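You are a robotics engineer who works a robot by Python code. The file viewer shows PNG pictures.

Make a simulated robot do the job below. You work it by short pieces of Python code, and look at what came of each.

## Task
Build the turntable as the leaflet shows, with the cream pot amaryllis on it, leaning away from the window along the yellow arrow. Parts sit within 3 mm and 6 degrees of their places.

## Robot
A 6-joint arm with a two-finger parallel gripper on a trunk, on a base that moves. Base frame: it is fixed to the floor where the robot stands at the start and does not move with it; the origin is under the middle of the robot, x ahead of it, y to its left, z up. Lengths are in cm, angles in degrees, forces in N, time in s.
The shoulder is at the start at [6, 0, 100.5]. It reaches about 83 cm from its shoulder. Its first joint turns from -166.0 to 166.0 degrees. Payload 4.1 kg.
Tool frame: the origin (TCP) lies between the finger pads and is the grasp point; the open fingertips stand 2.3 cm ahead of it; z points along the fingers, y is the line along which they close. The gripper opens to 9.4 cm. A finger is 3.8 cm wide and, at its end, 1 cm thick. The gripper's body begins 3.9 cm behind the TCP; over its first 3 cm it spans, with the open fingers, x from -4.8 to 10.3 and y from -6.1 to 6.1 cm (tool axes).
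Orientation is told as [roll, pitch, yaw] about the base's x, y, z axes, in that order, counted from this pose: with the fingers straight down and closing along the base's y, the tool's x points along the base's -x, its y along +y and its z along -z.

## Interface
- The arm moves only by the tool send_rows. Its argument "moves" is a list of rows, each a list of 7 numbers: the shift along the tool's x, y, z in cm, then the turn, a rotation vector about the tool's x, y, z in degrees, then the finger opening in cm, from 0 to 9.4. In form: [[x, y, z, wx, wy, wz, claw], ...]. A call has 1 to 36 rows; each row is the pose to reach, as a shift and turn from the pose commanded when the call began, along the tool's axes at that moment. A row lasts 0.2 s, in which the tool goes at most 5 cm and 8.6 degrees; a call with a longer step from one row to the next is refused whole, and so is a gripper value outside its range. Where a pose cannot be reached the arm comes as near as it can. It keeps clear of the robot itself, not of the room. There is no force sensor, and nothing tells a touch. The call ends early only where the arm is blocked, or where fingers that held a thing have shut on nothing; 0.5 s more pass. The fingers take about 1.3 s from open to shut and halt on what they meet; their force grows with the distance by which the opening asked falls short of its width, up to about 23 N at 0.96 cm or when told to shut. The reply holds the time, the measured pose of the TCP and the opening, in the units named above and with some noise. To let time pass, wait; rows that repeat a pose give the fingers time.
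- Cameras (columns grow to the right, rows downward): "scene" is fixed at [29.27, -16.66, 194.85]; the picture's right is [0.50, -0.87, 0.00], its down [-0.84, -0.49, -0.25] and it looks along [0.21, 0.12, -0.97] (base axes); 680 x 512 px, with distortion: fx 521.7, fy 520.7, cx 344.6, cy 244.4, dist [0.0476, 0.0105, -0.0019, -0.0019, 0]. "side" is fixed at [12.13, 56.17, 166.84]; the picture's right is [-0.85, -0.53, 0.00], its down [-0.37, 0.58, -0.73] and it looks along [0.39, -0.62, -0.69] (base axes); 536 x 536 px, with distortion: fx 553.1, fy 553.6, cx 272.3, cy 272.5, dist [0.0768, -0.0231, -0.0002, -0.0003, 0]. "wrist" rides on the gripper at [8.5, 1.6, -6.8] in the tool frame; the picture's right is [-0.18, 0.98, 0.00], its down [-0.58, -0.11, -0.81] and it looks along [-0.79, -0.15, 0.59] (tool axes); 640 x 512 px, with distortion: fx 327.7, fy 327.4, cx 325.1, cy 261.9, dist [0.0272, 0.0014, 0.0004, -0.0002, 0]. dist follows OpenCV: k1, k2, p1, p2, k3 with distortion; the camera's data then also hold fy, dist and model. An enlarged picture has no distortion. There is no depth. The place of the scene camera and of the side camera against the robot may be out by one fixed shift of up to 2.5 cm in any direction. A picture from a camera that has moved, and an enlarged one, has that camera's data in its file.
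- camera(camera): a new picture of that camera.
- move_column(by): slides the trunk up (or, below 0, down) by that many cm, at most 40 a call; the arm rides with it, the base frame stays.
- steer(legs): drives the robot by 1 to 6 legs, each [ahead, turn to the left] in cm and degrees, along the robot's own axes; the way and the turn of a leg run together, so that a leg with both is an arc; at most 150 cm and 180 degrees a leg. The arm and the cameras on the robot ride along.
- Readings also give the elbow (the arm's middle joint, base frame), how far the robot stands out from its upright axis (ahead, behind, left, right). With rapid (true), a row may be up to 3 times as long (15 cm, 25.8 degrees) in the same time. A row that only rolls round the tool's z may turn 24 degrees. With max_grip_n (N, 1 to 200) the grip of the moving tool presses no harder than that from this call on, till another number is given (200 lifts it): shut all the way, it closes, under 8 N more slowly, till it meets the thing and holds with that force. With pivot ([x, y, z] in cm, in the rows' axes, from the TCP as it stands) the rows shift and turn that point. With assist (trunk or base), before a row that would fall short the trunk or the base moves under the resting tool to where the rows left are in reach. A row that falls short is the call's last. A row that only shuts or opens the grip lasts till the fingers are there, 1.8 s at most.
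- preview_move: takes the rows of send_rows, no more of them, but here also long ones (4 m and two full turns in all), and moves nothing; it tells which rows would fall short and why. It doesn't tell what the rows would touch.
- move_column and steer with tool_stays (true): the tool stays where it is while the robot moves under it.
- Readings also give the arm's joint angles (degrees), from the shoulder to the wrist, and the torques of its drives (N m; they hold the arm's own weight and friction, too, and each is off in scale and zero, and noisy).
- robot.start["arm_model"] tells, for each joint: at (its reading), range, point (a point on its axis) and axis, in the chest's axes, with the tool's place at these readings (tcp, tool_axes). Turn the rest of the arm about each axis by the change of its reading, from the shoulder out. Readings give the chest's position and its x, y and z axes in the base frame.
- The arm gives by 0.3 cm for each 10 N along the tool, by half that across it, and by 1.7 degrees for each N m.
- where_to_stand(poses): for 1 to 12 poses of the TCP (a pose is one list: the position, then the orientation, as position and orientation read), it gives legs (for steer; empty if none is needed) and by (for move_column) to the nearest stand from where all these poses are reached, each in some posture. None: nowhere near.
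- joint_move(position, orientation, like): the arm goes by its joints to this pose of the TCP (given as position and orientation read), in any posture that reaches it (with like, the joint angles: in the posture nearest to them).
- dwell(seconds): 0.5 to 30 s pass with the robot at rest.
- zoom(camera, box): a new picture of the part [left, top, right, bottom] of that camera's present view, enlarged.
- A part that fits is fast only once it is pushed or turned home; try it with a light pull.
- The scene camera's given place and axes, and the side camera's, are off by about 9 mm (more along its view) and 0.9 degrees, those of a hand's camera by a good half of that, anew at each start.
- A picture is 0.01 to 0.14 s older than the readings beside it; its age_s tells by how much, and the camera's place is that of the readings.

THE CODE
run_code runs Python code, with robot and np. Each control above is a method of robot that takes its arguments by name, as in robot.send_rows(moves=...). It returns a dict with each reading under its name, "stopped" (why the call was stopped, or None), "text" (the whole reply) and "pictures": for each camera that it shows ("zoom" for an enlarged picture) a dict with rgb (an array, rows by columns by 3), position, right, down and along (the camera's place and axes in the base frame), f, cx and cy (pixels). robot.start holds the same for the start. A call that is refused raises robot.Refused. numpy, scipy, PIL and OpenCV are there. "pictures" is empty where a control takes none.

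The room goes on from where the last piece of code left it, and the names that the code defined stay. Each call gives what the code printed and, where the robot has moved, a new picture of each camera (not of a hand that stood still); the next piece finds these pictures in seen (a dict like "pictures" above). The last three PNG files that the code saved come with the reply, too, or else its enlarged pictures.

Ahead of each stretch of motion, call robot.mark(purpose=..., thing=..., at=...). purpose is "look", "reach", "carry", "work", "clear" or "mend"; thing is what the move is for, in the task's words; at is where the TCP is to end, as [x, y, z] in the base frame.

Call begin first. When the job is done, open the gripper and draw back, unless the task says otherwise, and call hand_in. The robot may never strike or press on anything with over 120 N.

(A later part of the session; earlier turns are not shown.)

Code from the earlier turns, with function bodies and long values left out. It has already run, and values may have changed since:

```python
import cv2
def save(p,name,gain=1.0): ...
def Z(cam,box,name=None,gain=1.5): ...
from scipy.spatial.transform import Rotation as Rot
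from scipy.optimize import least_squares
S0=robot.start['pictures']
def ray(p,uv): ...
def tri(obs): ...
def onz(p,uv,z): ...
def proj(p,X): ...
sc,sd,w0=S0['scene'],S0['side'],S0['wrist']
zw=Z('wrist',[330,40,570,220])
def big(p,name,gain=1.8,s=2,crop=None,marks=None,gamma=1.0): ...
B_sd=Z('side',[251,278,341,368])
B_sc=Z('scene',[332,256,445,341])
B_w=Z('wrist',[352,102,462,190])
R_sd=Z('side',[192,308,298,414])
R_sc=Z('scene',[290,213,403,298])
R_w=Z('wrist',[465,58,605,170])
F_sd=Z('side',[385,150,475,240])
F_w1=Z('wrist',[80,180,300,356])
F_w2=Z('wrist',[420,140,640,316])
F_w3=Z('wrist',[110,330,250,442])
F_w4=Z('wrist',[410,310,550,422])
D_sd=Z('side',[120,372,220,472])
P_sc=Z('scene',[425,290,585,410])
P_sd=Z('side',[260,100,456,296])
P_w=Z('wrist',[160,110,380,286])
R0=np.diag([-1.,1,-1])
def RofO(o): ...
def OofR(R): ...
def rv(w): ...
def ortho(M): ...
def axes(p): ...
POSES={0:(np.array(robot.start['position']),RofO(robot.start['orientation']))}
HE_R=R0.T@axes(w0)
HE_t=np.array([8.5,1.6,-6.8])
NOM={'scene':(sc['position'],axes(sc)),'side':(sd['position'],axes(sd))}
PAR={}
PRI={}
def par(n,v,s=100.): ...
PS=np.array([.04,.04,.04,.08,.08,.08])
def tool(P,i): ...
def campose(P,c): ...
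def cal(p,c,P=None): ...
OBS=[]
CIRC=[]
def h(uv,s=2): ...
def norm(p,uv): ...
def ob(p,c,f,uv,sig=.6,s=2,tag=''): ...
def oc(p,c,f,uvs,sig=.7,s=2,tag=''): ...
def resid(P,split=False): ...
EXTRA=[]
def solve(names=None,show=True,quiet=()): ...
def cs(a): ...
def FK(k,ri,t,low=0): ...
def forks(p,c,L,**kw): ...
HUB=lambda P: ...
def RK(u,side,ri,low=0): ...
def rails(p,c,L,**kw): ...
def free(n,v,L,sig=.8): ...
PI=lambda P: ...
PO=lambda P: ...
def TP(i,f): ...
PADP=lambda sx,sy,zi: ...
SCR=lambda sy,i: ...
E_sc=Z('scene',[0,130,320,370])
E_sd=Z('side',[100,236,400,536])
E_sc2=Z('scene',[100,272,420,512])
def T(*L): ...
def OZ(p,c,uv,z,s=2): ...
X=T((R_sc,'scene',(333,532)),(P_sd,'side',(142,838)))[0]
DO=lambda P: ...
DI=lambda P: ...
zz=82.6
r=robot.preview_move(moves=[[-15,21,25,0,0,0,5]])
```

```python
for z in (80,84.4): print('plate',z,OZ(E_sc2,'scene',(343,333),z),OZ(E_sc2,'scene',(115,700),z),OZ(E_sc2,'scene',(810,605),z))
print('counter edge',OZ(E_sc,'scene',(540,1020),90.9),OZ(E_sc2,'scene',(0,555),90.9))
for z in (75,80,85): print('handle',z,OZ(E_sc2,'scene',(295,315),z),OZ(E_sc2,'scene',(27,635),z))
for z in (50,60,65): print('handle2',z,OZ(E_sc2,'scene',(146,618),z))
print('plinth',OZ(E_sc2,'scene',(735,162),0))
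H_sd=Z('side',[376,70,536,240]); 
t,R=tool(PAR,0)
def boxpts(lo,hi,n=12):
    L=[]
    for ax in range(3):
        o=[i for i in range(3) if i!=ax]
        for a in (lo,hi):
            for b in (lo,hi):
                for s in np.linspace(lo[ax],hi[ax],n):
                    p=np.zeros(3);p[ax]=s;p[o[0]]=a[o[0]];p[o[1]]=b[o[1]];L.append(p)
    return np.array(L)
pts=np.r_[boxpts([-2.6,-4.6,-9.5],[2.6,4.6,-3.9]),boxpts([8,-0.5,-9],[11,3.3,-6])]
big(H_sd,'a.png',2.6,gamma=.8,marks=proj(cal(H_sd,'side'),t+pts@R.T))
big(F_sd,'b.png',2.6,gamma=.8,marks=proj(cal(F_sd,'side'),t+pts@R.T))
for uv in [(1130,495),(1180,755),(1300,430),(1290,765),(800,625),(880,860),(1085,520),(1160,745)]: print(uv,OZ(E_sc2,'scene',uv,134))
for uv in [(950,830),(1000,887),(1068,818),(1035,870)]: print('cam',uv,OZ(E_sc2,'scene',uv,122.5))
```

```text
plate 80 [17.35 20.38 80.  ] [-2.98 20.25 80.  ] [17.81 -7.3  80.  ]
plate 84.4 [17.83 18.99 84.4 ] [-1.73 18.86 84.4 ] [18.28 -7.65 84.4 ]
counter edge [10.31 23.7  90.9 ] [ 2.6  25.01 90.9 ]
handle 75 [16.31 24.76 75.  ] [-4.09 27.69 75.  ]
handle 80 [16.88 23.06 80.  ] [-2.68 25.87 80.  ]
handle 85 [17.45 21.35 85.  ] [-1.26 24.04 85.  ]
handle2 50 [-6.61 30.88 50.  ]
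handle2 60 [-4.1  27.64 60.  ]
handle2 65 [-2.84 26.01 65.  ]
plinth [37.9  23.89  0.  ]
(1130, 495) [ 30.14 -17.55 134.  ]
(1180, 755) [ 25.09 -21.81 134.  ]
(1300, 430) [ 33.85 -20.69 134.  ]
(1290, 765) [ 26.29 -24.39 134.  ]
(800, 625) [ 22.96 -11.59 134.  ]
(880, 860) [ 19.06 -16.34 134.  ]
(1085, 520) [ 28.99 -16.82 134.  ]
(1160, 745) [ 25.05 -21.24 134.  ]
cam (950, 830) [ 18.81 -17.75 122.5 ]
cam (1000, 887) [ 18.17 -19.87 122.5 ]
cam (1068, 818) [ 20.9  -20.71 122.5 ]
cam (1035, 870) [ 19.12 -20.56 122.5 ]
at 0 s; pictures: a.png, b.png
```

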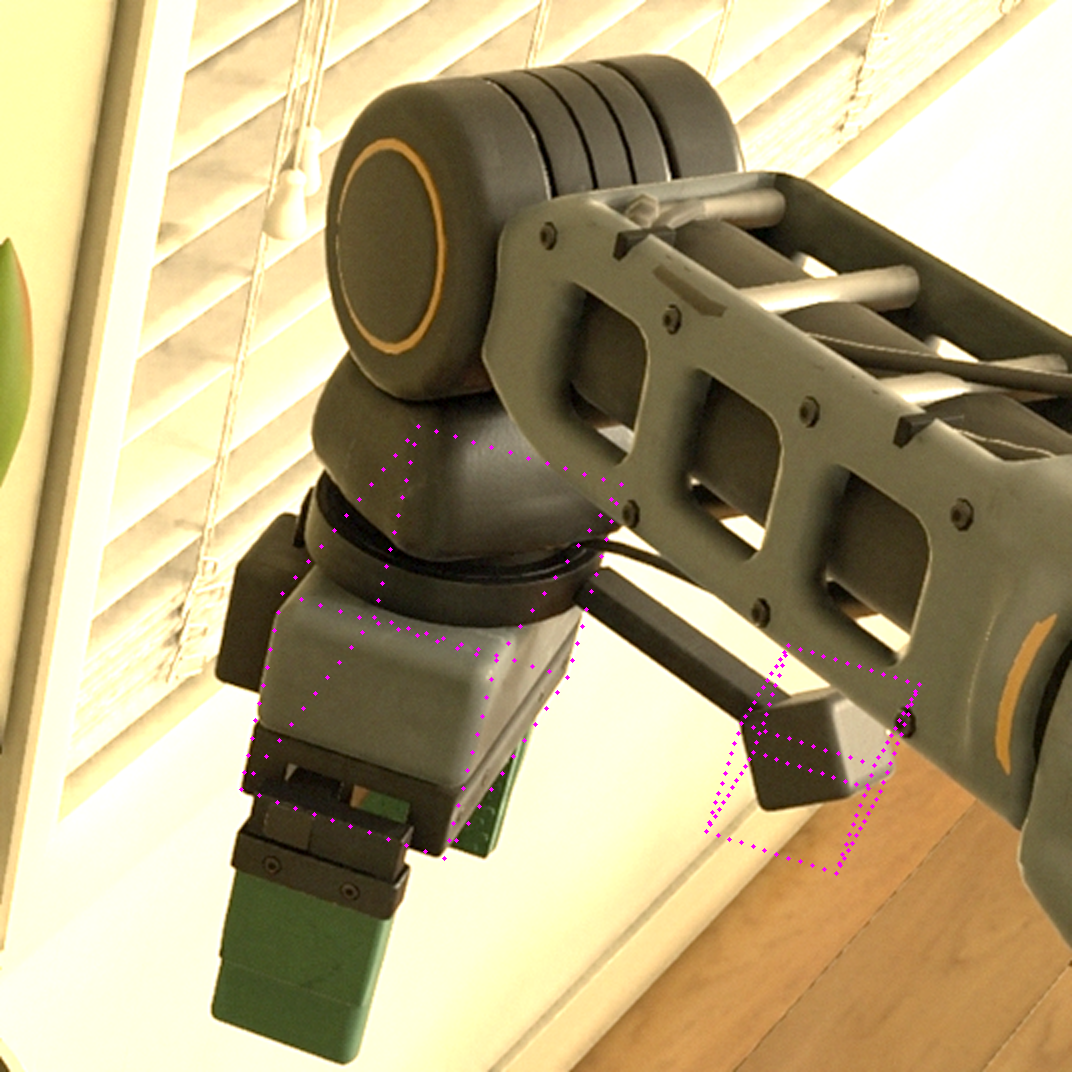

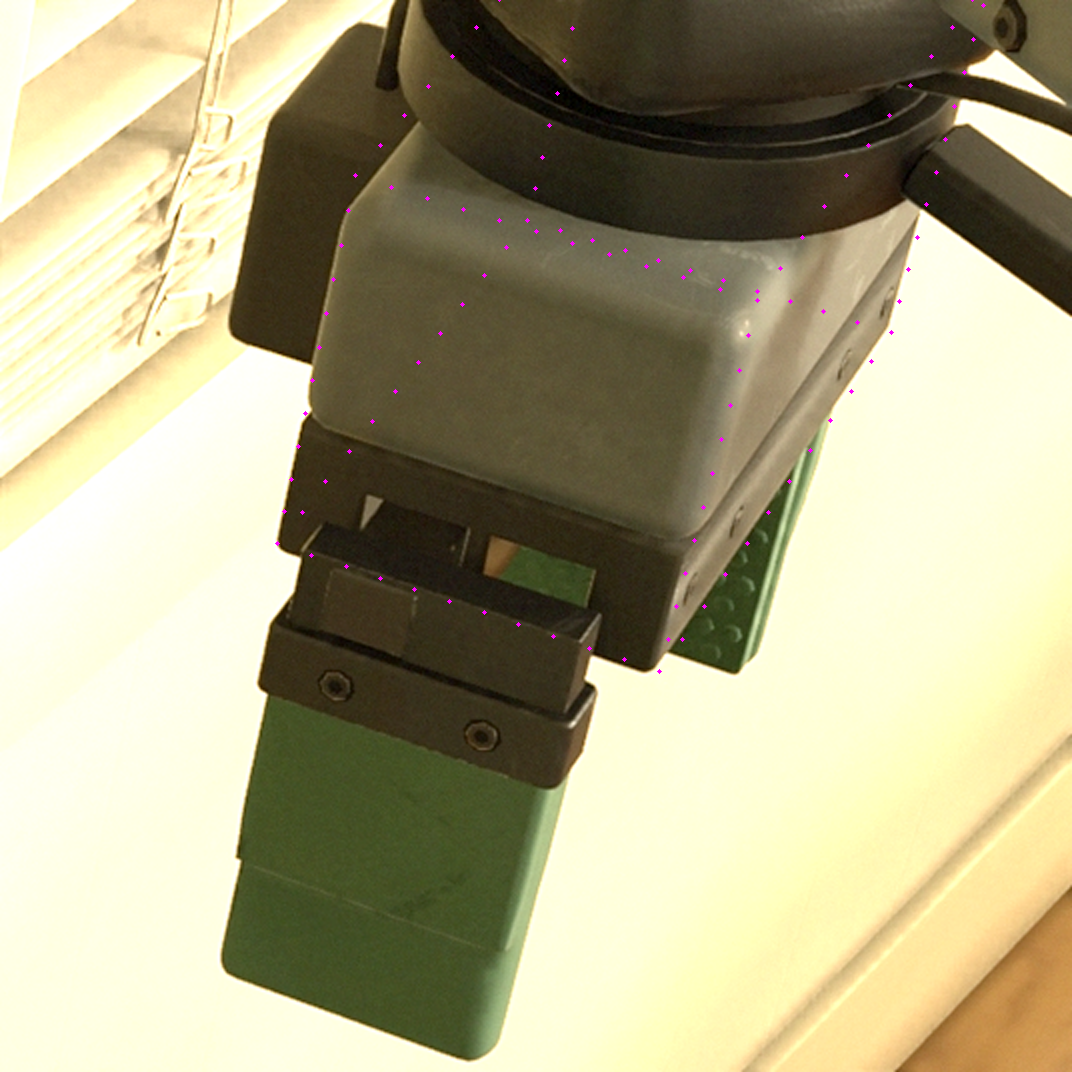

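```python
AM=robot.start['arm_model']; AQ=np.array(AM['at']); AP=np.array(AM['point']); AA=np.array(AM['axis']); RG=np.array(AM['range'])
def fk(q,ch):
    R=np.eye(3);t=np.array([0,0,ch],float);Fs=[]
    for i in range(7):
        Ri=rv(AA[i]*(q[i]-AQ[i])); t=t+R@(AP[i]-Ri@AP[i]); R=R@Ri; Fs.append((t,R))
    return t+R@np.array(AM['tcp']),R@R0,Fs
IDX=[0,1,3,4,5,6]
def ik(p,R,ch,q0=None):
    q0=np.array(q0 if q0 is not None else [0,20,0,70,0,85,0],float)
    def f(x):
        q=np.zeros(7);q[IDX]=x;t,Rr,_=fk(q,ch)
        return np.r_[t-p,20*cv2.Rodrigues(Rr@R.T)[0].ravel()]
    r=least_squares(f,q0[IDX],method='lm');q=np.zeros(7);q[IDX]=r.x
    return q,np.linalg.norm(r.fun)
def boxsurf(lo,hi,d=.8):
    g=[np.linspace(lo[i],hi[i],max(2,int((hi[i]-lo[i])/d)+2)) for i in range(3)]
    G=np.stack(np.meshgrid(*g),-1).reshape(-1,3)
    return G[(np.isclose(G,lo)|np.isclose(G,hi)).any(1)]
def cyl(c,ax,r,hl,d=.9):
    ax=np.array(ax,float);ax/=np.linalg.norm(ax);a=np.cross(ax,[.3,.5,.8]);a/=np.linalg.norm(a);b=np.cross(ax,a);L=[]
    for s in np.linspace(-hl,hl,int(2*hl/d)+2):
        for rr in ([r] if abs(abs(s)-hl)>1e-6 else [r,r*.66,r*.33]):
            for th in np.linspace(0,2*np.pi,int(2*np.pi*rr/d)+1,endpoint=False): L.append(c+ax*s+rr*(a*np.cos(th)+b*np.sin(th)))
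    return np.array(L)
fa=AA[4];fb=AA[3];fc=np.cross(fa,fb)
FORE=AP[5]+boxsurf([-19,-3.3,-3.7],[-2,3.3,3.7],1)@np.array([fa,fb,fc])
ELB=np.r_[AP[5]+boxsurf([-34,-4.5,-6],[-19,4.5,4],1.5)@np.array([fa,fb,fc]),cyl(AP[3],fb,5.5,5.5,1.5)]
WR=cyl(AP[5],fb,3.3,4.0); UP=cyl((AP[1]+AP[3])/2,AP[3]-AP[1],5.5,16,2)
BODY=np.r_[boxsurf([-2.6,-4.6,-9.5],[2.6,4.6,-3.9]),boxsurf([-4.8,-2,-9.7],[-2.6,2,-5.7]),cyl(np.array([0,0,-12.]),[0,0,1],3.7,2.6)]
CAM=np.r_[boxsurf([8,-.5,-9.5],[11.2,3.5,-5.8]),boxsurf([3,0,-11],[9,2,-8])]
def fingers(op):
    L=[]
    for s in (1,-1):
        for lo,hi in [([-1.9,0,.6],[1.9,1,2.3]),([-1.9,0,-3.9],[1.9,1.4,.6])]:
            B=boxsurf(lo,hi,.4); B[:,1]=s*(B[:,1]+op/2); L.append(B)
    return np.concatenate(L)
def sbox(c,yaw,lo,hi):
    Rz=rv([0,0,yaw]);lo=np.array(lo,float);hi=np.array(hi,float);c=np.array(c,float)
    def f(X):
        q=np.abs((X-c)@Rz-(lo+hi)/2)-(hi-lo)/2
        return np.linalg.norm(np.maximum(q,0),axis=1)+np.minimum(q.max(1),0)
    return f
def scyl(c,r,z0,z1):
    def f(X):
        q=np.stack([np.hypot(X[:,0]-c[0],X[:,1]-c[1])-r,np.abs(X[:,2]-(z0+z1)/2)-(z1-z0)/2],1)
        return np.linalg.norm(np.maximum(q,0),axis=1)+np.minimum(q.max(1),0)
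    return f
def ssph(S): return lambda X:(np.linalg.norm(X[:,None]-S[None,:,:3],axis=2)-S[None,:,3]).min(1)
# stalk: in the vertical plane through the pot's axis and the tip
def stalk():
    c=PAR['pot'][:3];d=PAR['tip']-c;d[2]=0;d/=np.linalg.norm(d)
    a=cal(P_sd,'side');b=cal(P_sc,'scene');out=[]
    for us,uc in [((496,705),(420,470)),((574,272),(965,510)),((590,170),(1095,514))]:
        X=tri([(a,h(us)),(b,h(uc))]);out.append((X,round((X[0]-c)@d,2),round(np.cross(d,X[0]-c)[2],2)))
    return out
print(stalk())
PROF=np.array([(0,-.5,2.6),(0,1,2.4),(0,3,1.9),(.1,5,1.05),(.5,7,1.05),(1.3,9,1.05),(2.5,11.5,1),(4,14,1),(5.6,16.5,1),(7,19,.95),(7.9,21,1),(8.4,22.5,1.35),(8.8,24,1.4),(9.2,25.7,1),(9.5,27,.4)])
PROF=np.stack([np.interp(np.linspace(0,14,43),np.arange(15),PROF[:,i]) for i in range(3)],1)
def plant(c,az): return np.c_[np.array(c)+PROF[:,:1]*cs(az)+PROF[:,1:2]*np.array([0,0,1]),PROF[:,2]]
ENV={'shelf':sbox([44.4,-.9,0],-8,[0,0,110],[21.7,48,113]),'leaflet':sbox([44.4,-.9,0],-8,[0,0,112],[21,46,140]),'post':sbox([64.02,-3.64,0],-8,[0,0,80],[1.7,2.45,111]),
 'wall':sbox([64.02,-3.64,0],-8,[2.5,-100,0],[20,100,200]),'table':sbox([32.4,-44.2,0],-8,[0,0,77],[27.5,95,80.2]),'counter':sbox([38.9,19.3,0],-8,[-70,0,0],[0,60,91]),
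 'can':scyl([31,35],11.5,91,122),'pot':scyl(PAR['pot'],6.1,80,90.4),'plant':ssph(plant(PAR['pot'][:3],-74.6))}
def cloud(q,ch,op):
    t,R,F=fk(q,ch)
    g=lambda i,X:F[i][0]+X@F[i][1].T
    return {'up':g(1,UP),'elb':g(3,ELB),'fore':g(4,FORE),'wr':g(5,WR),'body':t+BODY@R.T,'cam':t+CAM@R.T,'fing':t+fingers(op)@R.T}
def clear(q,ch,op,env=None,n=3,skip=()):
    C=cloud(q,ch,op);L=[]
    for e,f in (env or ENV).items():
        for k,X in C.items():
            if (k,e) in skip or (k,e)==('fing','table'): continue
            L.append((round(float(f(X).min()),1),k,e))
    return sorted(L)[:n]
def RR(yaw,tilt=0,side=0): return RofO([side,-tilt,yaw])
for ch in (72,76,80):
    print('chest',ch)
    for nm,p,R,op in [('w1',[44.5,.66,86],RR(-6),4.4),('w4',[57.8,-.8,86],RR(-6),4.4),('pin',[61.3,-1.1,87.5],RR(-8,28),3),('k0',[53.35,-10.3,84],RR(-53.4),4.4),('k1',[45.9,-9.2,84],RR(36.6),4.4),('k2',[44.7,-16.7,84],RR(-53.4),4.4),('k3',[52.2,-17.8,84],RR(36.6),4.4),('dish',[55,11.2,84],RR(-8),3),('dishup',[55,11.2,88.5],RR(-8),3),('dishB',[51,13.3,88.5],RR(-45),3)]:
        q,e=ik(np.array(p),R,ch);print(' ',nm,q.round(0),round(e,2),clear(q,ch,op))
```

```text
[((array([ 46.97, -32.31,  94.23]), [0.02, 0.02]), np.float64(0.13), np.float64(0.0)), ((array([ 48.82, -39.15, 109.41]), [0.01, 0.01]), np.float64(7.21), np.float64(-0.03)), ((array([ 49.15, -40.26, 112.99]), [0.03, 0.03]), np.float64(8.37), np.float64(-0.01))]
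chest 72
  w1 [-1.  2.  0. 93.  0. 85.  7.] 0.0 [(2.9, 'fore', 'shelf'), (3.0, 'wr', 'shelf'), (4.7, 'fore', 'leaflet')]
  w4 [ 1. 29.  0. 56.  0. 95.  5.] 0.0 [(1.7, 'body', 'post'), (2.8, 'fore', 'shelf'), (3.0, 'wr', 'post')]
  pin [-0. 18.  0. 73. -4. 61.  9.] 0.0 [(0.3, 'fing', 'post'), (1.5, 'body', 'post'), (2.8, 'fing', 'wall')]
  k0 [12. 21.  0. 72.  0. 87. 41.] 0.0 [(5.7, 'fore', 'shelf'), (6.5, 'wr', 'shelf'), (7.0, 'body', 'wall')]
  k1 [ 13.   6.   0.  91.  -0.  82. -50.] 0.0 [(6.1, 'fore', 'shelf'), (6.4, 'wr', 'shelf'), (7.5, 'fore', 'leaflet')]
  k2 [23.  9.  0. 89.  0. 83. 30.] 0.0 [(4.4, 'body', 'pot'), (6.4, 'fing', 'pot'), (7.7, 'body', 'table')]
  k3 [ 21.  23.   0.  69.  -0.  88. -58.] 0.0 [(2.0, 'cam', 'pot'), (4.8, 'body', 'pot'), (5.5, 'cam', 'plant')]
  dish [-13.  25.   0.  66.   0.  89.  21.] 0.0 [(4.4, 'fore', 'shelf'), (5.0, 'wr', 'shelf'), (6.3, 'cam', 'counter')]
  dishup [-13.  27.   0.  56.   0.  97.  21.] 0.0 [(0.4, 'fore', 'shelf'), (0.5, 'wr', 'shelf'), (2.4, 'fore', 'leaflet')]
  dishB [-16.  19.   0.  67.   0.  94.  61.] 0.0 [(0.2, 'fore', 'shelf'), (0.5, 'wr', 'shelf'), (2.2, 'fore', 'leaflet')]
chest 76
  w1 [ -1.   2.   0. 100.   0.  78.   7.] 0.0 [(2.5, 'fore', 'shelf'), (3.0, 'wr', 'shelf'), (4.4, 'fore', 'leaflet')]
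  w4 [ 1. 28.  0. 65.  0. 87.  5.] 0.0 [(1.7, 'body', 'post'), (1.9, 'fore', 'shelf'), (3.0, 'wr', 'post')]
  pin [-0. 18.  0. 80. -5. 54. 10.] 0.0 [(0.3, 'fing', 'post'), (1.5, 'body', 'post'), (1.7, 'fore', 'shelf')]
  k0 [12. 21.  0. 79.  0. 80. 41.] 0.0 [(4.8, 'fore', 'shelf'), (6.1, 'fore', 'leaflet'), (6.5, 'wr', 'shelf')]
  k1 [ 13.   7.   0.  97.  -0.  76. -50.] 0.0 [(5.7, 'fore', 'shelf'), (6.4, 'wr', 'shelf'), (7.0, 'fore', 'leaflet')]
  k2 [23.  9.  0. 95.  0. 76. 30.] 0.0 [(4.4, 'body', 'pot'), (6.4, 'fing', 'pot'), (7.7, 'body', 'table')]
  k3 [ 21.  23.   0.  75.  -0.  81. -58.] 0.0 [(2.0, 'cam', 'pot'), (4.8, 'body', 'pot'), (5.5, 'cam', 'plant')]
  dish [-13.  25.   0.  73.   0.  82.  21.] 0.0 [(3.0, 'fore', 'shelf'), (5.0, 'fore', 'leaflet'), (5.0, 'wr', 'shelf')]
  dishup [-13.  25.   0.  65.   0.  90.  21.] 0.0 [(0.1, 'fore', 'shelf'), (0.5, 'wr', 'shelf'), (2.1, 'fore', 'leaflet')]
  dishB [-16.  18.   0.  75.   0.  87.  61.] 0.0 [(-0.2, 'fore', 'shelf'), (0.5, 'wr', 'shelf'), (1.7, 'fore', 'leaflet')]
chest 80
  w1 [ -1.   3.   0. 105.   0.  71.   7.] 0.0 [(2.2, 'fore', 'shelf'), (3.0, 'wr', 'shelf'), (4.1, 'fore', 'leaflet')]
  w4 [ 1. 28.  0. 71.  0. 80.  5.] 0.0 [(0.3, 'fore', 'shelf'), (1.7, 'body', 'post'), (2.3, 'fore', 'leaflet')]
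  pin [-0. 19.  0. 86. -5. 47. 11.] 0.0 [(0.3, 'fing', 'post'), (0.7, 'fore', 'shelf'), (1.5, 'body', 'post')]
  k0 [12. 22.  0. 84.  0. 74. 41.] 0.0 [(4.2, 'fore', 'shelf'), (5.1, 'fore', 'leaflet'), (6.5, 'wr', 'shelf')]
  k1 [ 13.   8.   0. 102.  -0.  69. -50.] 0.0 [(5.3, 'fore', 'shelf'), (6.4, 'wr', 'shelf'), (6.5, 'fore', 'leaflet')]
  k2 [ 23.  11.   0. 100.   0.  70.  30.] 0.0 [(4.4, 'body', 'pot'), (6.4, 'fing', 'pot'), (7.7, 'body', 'table')]
  k3 [ 21.  24.   0.  81.  -0.  75. -58.] 0.0 [(2.0, 'cam', 'pot'), (4.8, 'body', 'pot'), (5.5, 'cam', 'plant')]
  dish [-13.  26.   0.  79.   0.  76.  21.] 0.0 [(1.7, 'fore', 'shelf'), (3.6, 'fore', 'leaflet'), (5.0, 'wr', 'shelf')]
  dishup [-13.  25.   0.  72.   0.  83.  21.] 0.0 [(-1.1, 'fore', 'shelf'), (0.5, 'wr', 'shelf'), (0.7, 'fore', 'leaflet')]
  dishB [-16.  18.   0.  82.   0.  80.  61.] 0.0 [(-0.9, 'fore', 'shelf'), (0.5, 'wr', 'shelf'), (0.9, 'fore', 'leaflet')]
at 0 s; pictures: none, as the robot has not moved
```

```python
from scipy.ndimage import gaussian_filter1d
CMD={'p':np.array([29.3,-20.99,114.25]),'R':R0.copy(),'op':9.4,'ch':100.5,'q':AQ.copy()}
def plan(W,v=3.2,w=7.5,acc=.35,smooth=.6):
    # W: list of (pos,R,op); v cm/row, w deg/row ; returns list of (p,R,op)
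    K=[(CMD['p'],CMD['R'],CMD['op'])]+[(np.array(a,float),b,c) for a,b,c in W]
    ds=.02;Ps=[];Qs=[];Os=[]
    for (p0,Ra,o0),(p1,Rb,o1) in zip(K[:-1],K[1:]):
        rvv=Rot.from_matrix(Rb@Ra.T).as_rotvec()
        L=max(np.linalg.norm(p1-p0)/v,np.degrees(np.linalg.norm(rvv))/w,ds);n=max(1,int(round(L/ds)))
        for s in np.arange(n)/n:
            Ps.append(p0+(p1-p0)*s);Qs.append((Rot.from_rotvec(rvv*s).as_matrix()@Ra).ravel());Os.append(o0+(o1-o0)*s)
    Ps.append(K[-1][0]);Qs.append(K[-1][1].ravel());Os.append(K[-1][2])
    A=np.c_[Ps,Qs,Os];N=len(A)
    if len(K)>2 and smooth>0:
        sg=smooth/ds;m=min(N-1,int(4*sg)+1)
        B=np.r_[2*A[0]-A[m:0:-1],A,2*A[-1]-A[-2:-m-2:-1] if m<N-1 else 2*A[-1]-A[-2::-1]]
        A2=gaussian_filter1d(B,sg,axis=0,mode='nearest')[m:m+N];A2[0]=A[0];A2[-1]=A[-1];A=A2
    L=(N-1)*ds;vm=min(1,np.sqrt(L*acc));ta=vm/acc;Tt=L/vm+ta;n=int(np.ceil(Tt));out=[]
    for t in np.arange(1,n+1)*Tt/n:
        s=.5*acc*t*t if t<ta else (L-.5*acc*(Tt-t)**2 if t>Tt-ta else .5*vm*ta+vm*(t-ta))
        x=np.array([np.interp(s/ds,np.arange(N),A[:,j]) for j in range(13)])
        out.append((x[:3],ortho(x[3:12].reshape(3,3)),x[12]))
    return out
def rows(path):
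    p0,Ra=CMD['p'],CMD['R']
    return [[*map(float,Ra.T@(p-p0)),*map(float,Rot.from_matrix(Ra.T@R).as_rotvec(degrees=True)),float(np.clip(o,0,9.4))] for p,R,o in path]
def check(path,env=None,skip=(),verbose=False):
    q=CMD['q'];best={}
    for p,R,o in path:
        q,e=ik(p,R,CMD['ch'],q)
        if e>.05 or (q[IDX]<RG[IDX,0]).any() or (q[IDX]>RG[IDX,1]).any(): print('IK!',p,q,e)
        c=clear(q,CMD['ch'],o,env,6,skip)
        if verbose: print(p.round(1),q.round(0),c[:3])
        for d,k,en in c: best[(k,en)]=min(best.get((k,en),99),d)
    L=sorted((d,k) for k,d in best.items())[:5];print(len(path),'rows; clear',L);return L[0][0]
LOG=[]
def after(r):
    i=max(POSES)+1;POSES[i]=(np.array(r['position']),RofO(r['orientation']));CMD['i']=i;CMD['q']=np.array(r['joint angles']);CMD['ch']=r['chest position'][2];LOG.append((i,dict(CMD),{k:v for k,v in r.items() if k!='pictures'}))
    print('pose',i,'t',r['time'],'stop',r['stopped'],'pos',r['position'],'cmd',CMD['p'].round(2),'ori',r['orientation'],'cmd',OofR(CMD['R']).round(1),'op',r['opening'],'chest',r['chest position'],'tq',r['joint torques'])
    return i
def run(path,**kw):
    r=robot.send_rows(moves=rows(path),**kw);CMD.update(p=path[-1][0].copy(),R=path[-1][1].copy(),op=path[-1][2]);after(r)
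    if r['stopped']: print(r['text']); raise RuntimeError('stopped')
    return r
def grip(op,**kw): return run([(CMD['p'],CMD['R'],op)],**kw)
def ZA(cam,X,half=None,mag=6,c=None):
    # enlarged picture centred on the point X
    base=dict(S0[cam]);c=(CMD['i'] if cam=='wrist' else cam)
    if cam=='wrist' and 'p%d'%c not in PAR: par('p%d'%c,np.zeros(6),PS)
    u,v=proj(cal(base,c),X)[0];H,W=base['rgb'].shape[:2];w,hh=W/mag,H/mag
    x0=int(np.clip(u-w/2,0,W-w));y0=int(np.clip(v-hh/2,0,H-hh))
    return Z(cam,[x0,y0,int(x0+w),int(y0+hh)])
robot.mark(purpose='reach',thing='first wheel',at=[44.5,0.7,84.0])
path=plan([([35,-7,119.5],RR(-3),9.4)]);check(path);r=run(path);print(r['text'])
W1=robot.camera(camera='wrist')['pictures']['wrist'];print(W1['position'],POSES[1][1].T@(W1['position']-POSES[1][0]))
B_w1=ZA('wrist',PAR['base'][:3],mag=5.5);R_w1=ZA('wrist',[52,0,82],mag=3.6);F_sd1=ZA('side',CMD['p']+[0,0,2],mag=4.5)
ALLF=lambda:np.array([FK(k,ri,t)(PAR) for k in range(4) for ri in range(4) for t in(1,-1)]+[HUB(PAR),PAR['pin']]+[RK(u,s,ri)(PAR) for u in (0,1) for s in (1,-1) for ri in (0,1)])
big(B_w1,'a.png',2.6,marks=proj(cal(B_w1,1),ALLF()));big(R_w1,'b.png',2.2,marks=proj(cal(R_w1,1),ALLF()))
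HF=lambda i:np.array([TP(i,SCR(s,j))(PAR) for s in (1,-1) for j in (2,3)]+[TP(i,PADP(a,b,2))(PAR) for a in (1,-1) for b in (1,-1)])
big(F_sd1,'c.png',2.6,gamma=.8,marks=proj(cal(F_sd1,'side'),HF(1)))
```

```text
8 rows; clear [(6.1, ('wr', 'leaflet')), (6.3, ('body', 'leaflet')), (7.2, ('fing', 'leaflet')), (8.4, ('fing', 'shelf')), (10.7, ('fore', 'leaflet'))]
pose 1 t 2.0 stop None pos [34.79, -6.99, 119.34] cmd [ 35.   -7.  119.5] ori [-0.1, 0.1, -2.7] cmd [ 0.  0. -3.] op 9.38 chest [0.01, -0.07, 100.51] tq [0.55, -6.19, 0.44, -7.57, 0.05, 0.17, 0.03]
time: 2.0
position: [34.79, -6.99, 119.34]
orientation: [-0.1, 0.1, -2.7]
opening: 9.38
joint angles: [13.5, -13.5, 0.0, 100.5, -0.1, 93.0, -10.8]
joint torques: [0.55, -6.19, 0.44, -7.57, 0.05, 0.17, 0.03]
elbow: [2.42, 1.06, 131.71]
joints allow a turn about the tool's z of: [180.0, -160.0]
trunk travel left (down, up): [-43.5, 15.5]
robot x, y, heading: [0.33, -0.13, 0.2]
stands out: [39.7, 25.5, 26.8, 26.8]
chest position: [0.01, -0.07, 100.51]
chest axes: [[1.0, 0.0, 0.0001], [0.0, 1.0, -0.0001], [-0.0001, 0.0001, 1.0]]
[ 26.29  -5.07 126.13] [ 8.59284603  1.5056368  -6.77765113]
at 2 s; pictures: scene, wrist, side, a.png, b.png, c.png
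```

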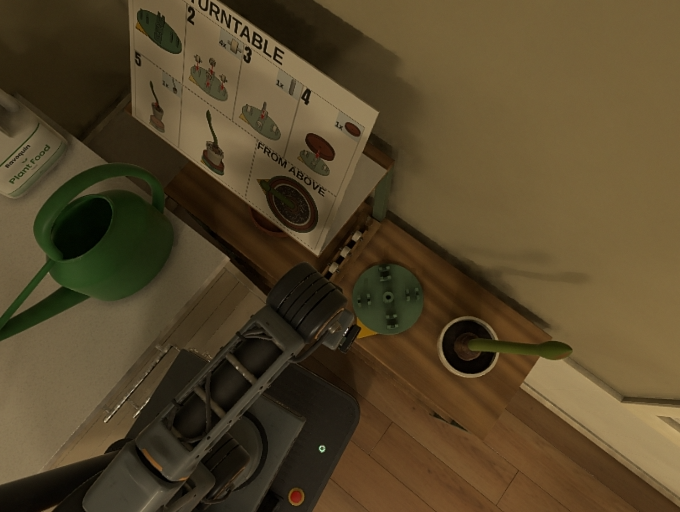

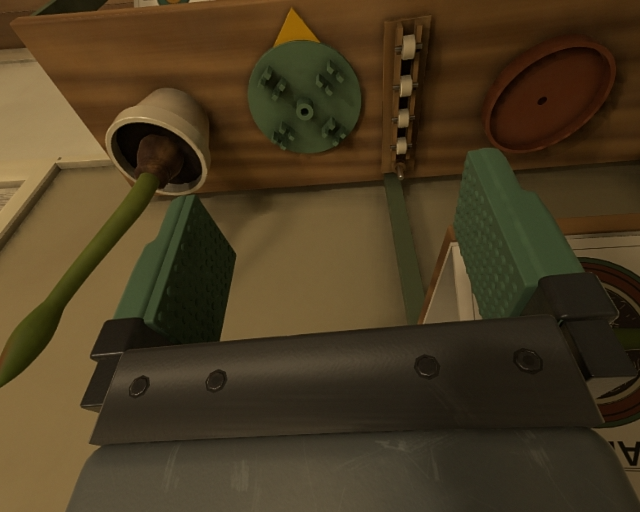

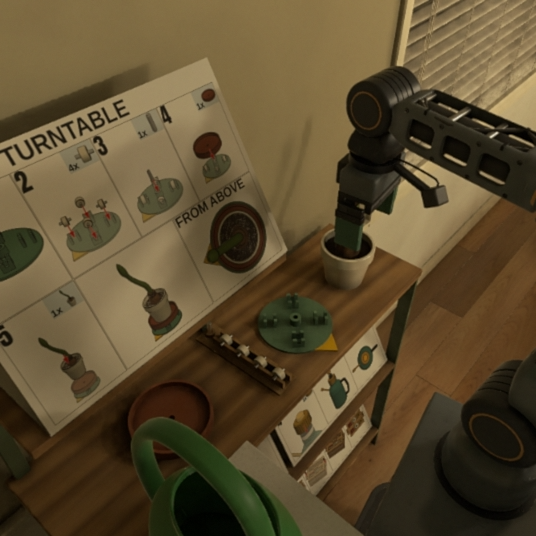

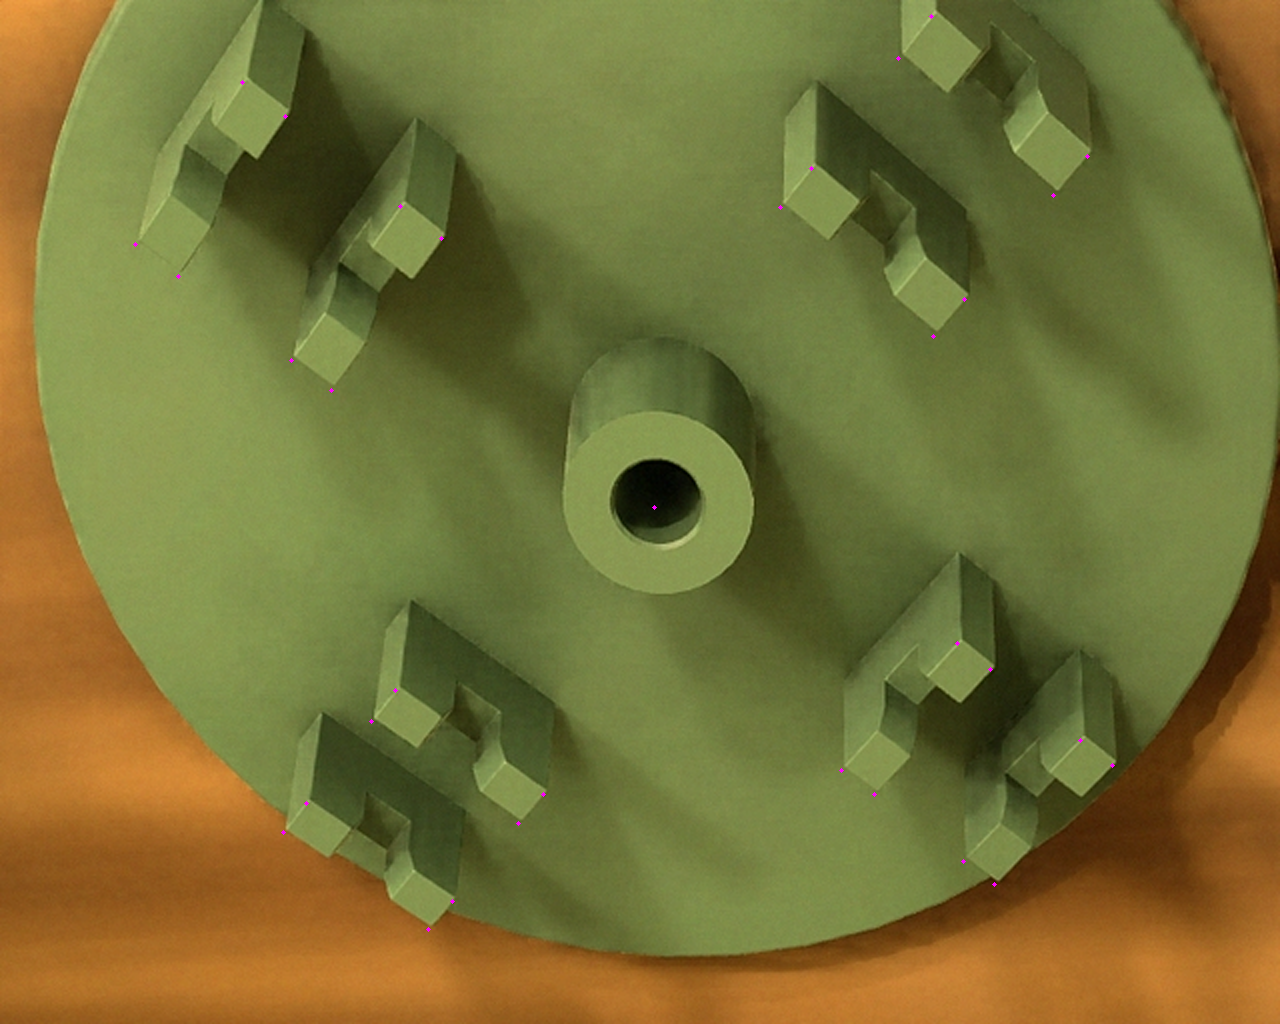

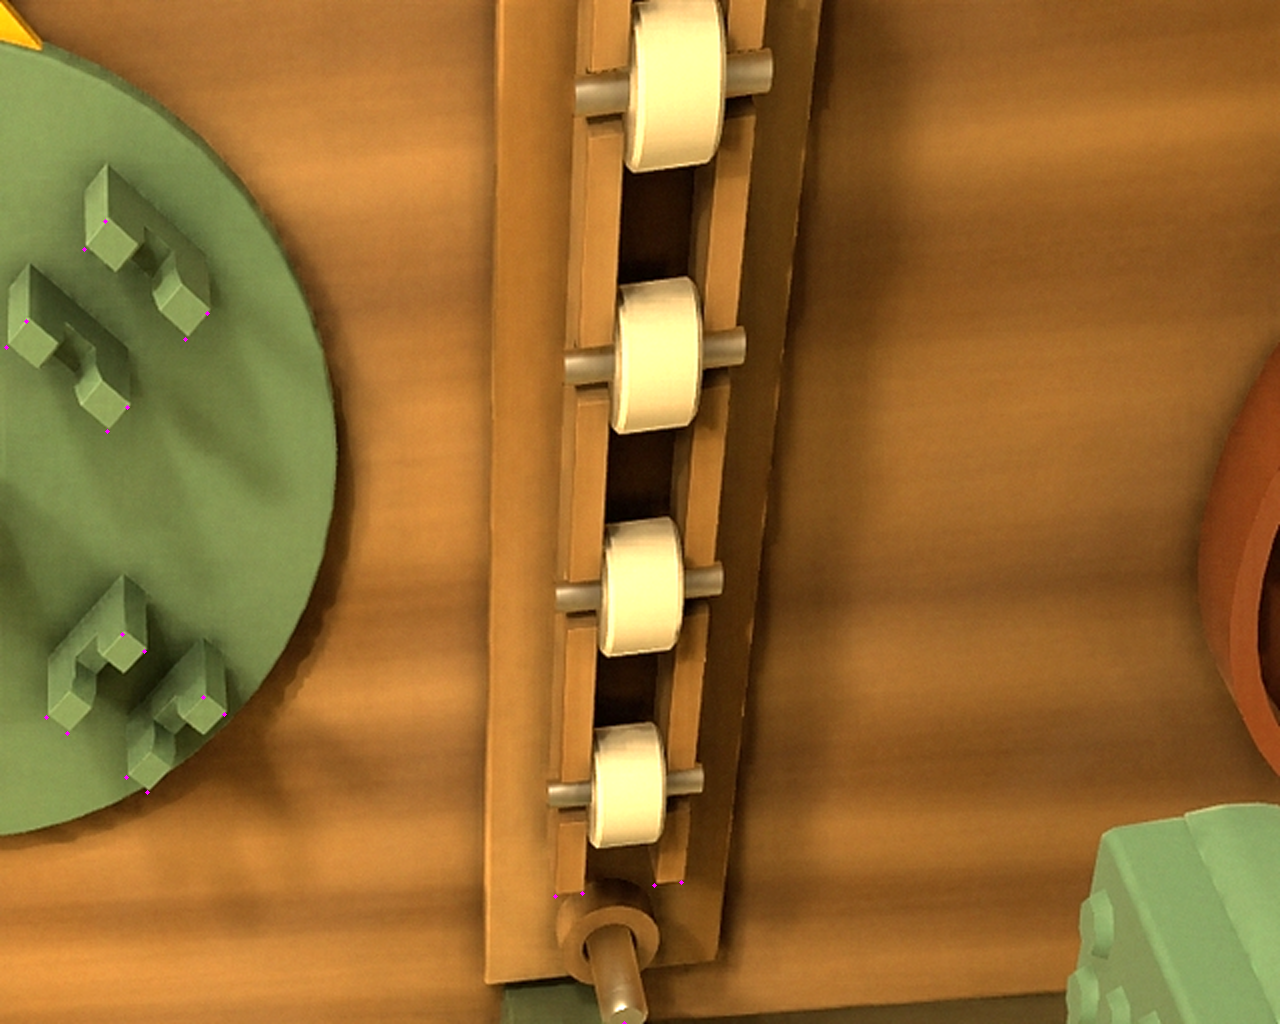

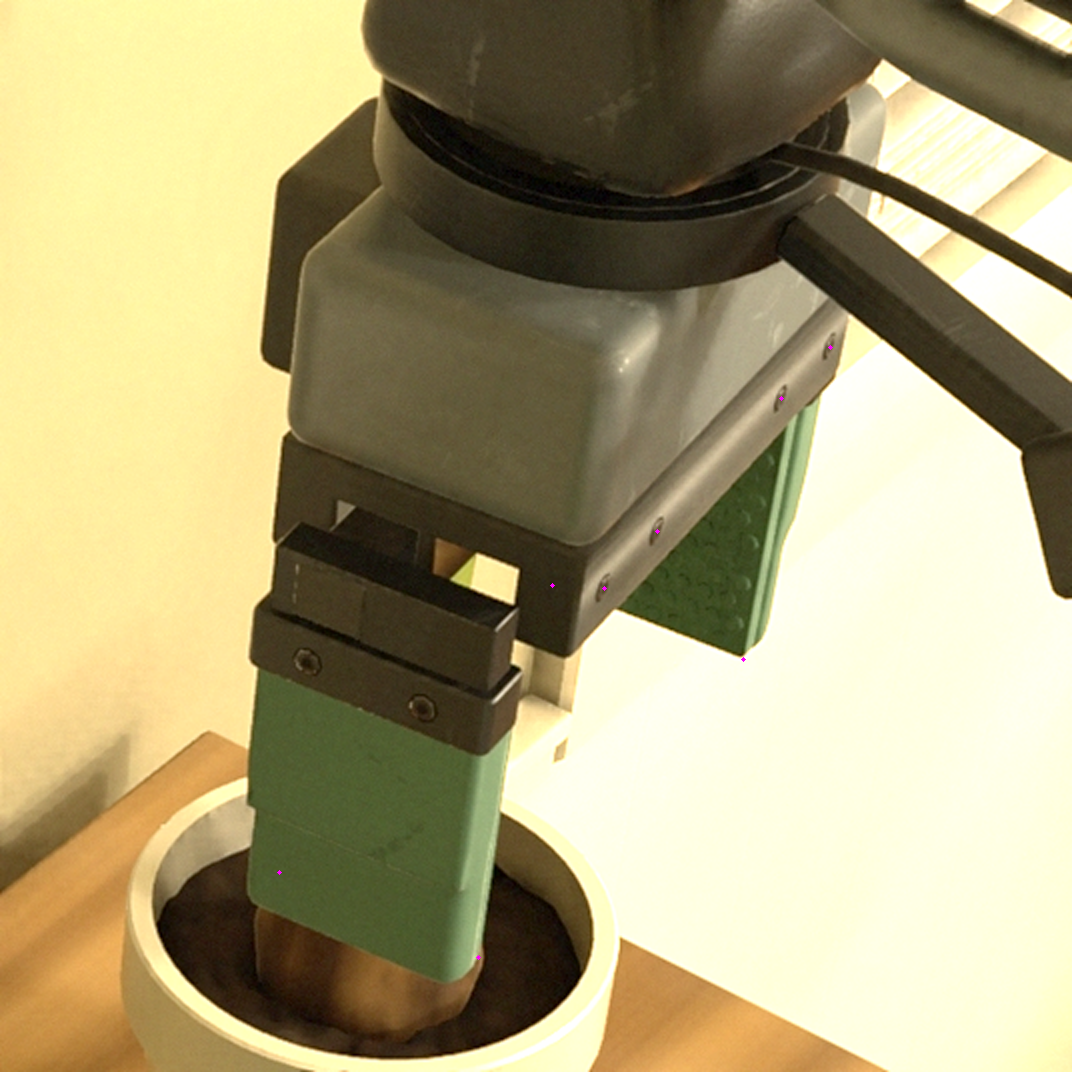

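```python
forks(B_w1,1,[(2,3,-1,(246,79)),(2,2,-1,(289,113)),(2,3,1,(139,240)),(2,2,1,(182,271)),(2,1,-1,(404,202)),(2,0,-1,(445,234)),(2,1,1,(294,356)),(2,0,1,(334,385)),(2,1,-1,1,(416,118)),
(1,3,1,(935,13)),(1,2,1,(902,54)),(1,3,-1,(1091,152)),(1,2,-1,(1057,190)),(1,1,1,(815,164)),(1,0,1,(783,203)),(1,1,-1,(968,294)),(1,0,-1,(937,331)),(1,1,1,1,(817,81)),
(0,0,1,(961,639)),(0,1,1,(993,665)),(0,0,-1,(844,765)),(0,1,-1,(877,790)),(0,2,1,(1084,735)),(0,3,1,(1116,760)),(0,2,-1,(966,856)),(0,3,-1,(997,880)),(0,0,1,1,(959,552)),
(3,0,-1,(398,685)),(3,1,-1,(374,716)),(3,0,1,(546,790)),(3,1,1,(521,819)),(3,2,-1,(310,798)),(3,3,-1,(286,828)),(3,2,1,(455,897)),(3,3,1,(431,925)),(3,0,-1,1,(411,600))])
ob(B_w1,1,HUB,(658,503),1)
rails(R_w1,1,[(1,-1,1,(557,894)),(1,-1,0,(583,891)),(1,1,0,(657,883)),(1,1,1,(683,880))])
for e,uv in [((-1,3),(830,345)),((-1,2),(781,398)),((1,2),(657,530)),((1,3),(603,587))]: ob(F_sd1,'side',TP(1,SCR(*e)),uv,1,tag='scr1')
D_w1=Z('wrist',[470,28,630,156]);P_w1=Z('wrist',[85,82,235,202]);T_w1=Z('wrist',[0,180,260,388])
r=robot.move_column(by=-28.5);CMD['p']=CMD['p']+[0,0,-28.5];after(r)
B_w2=ZA('wrist',PAR['base'][:3],mag=2.8);R_w2=ZA('wrist',[47,0,82],mag=2.8);F_sd2=ZA('side',CMD['p']+[0,0,2],mag=6)
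big(B_w2,'a.png',2.6,marks=proj(cal(B_w2,2),ALLF()));big(D_w1,'b.png',2.4)
big(F_sd2,'c.png',2.6,gamma=.8,marks=proj(cal(F_sd2,'side'),HF(2)))
```

```text
pose 2 t 6.0 stop None pos [34.98, -6.98, 91.03] cmd [35. -7. 91.] ori [0.0, 0.0, -3.2] cmd [ 0.  0. -3.] op 9.38 chest [0.01, -0.05, 71.93] tq [0.43, -6.23, 0.5, -7.76, 0.0, -0.04, 0.06]
at 6 s; pictures: scene, wrist, side, a.png, b.png, c.png
```

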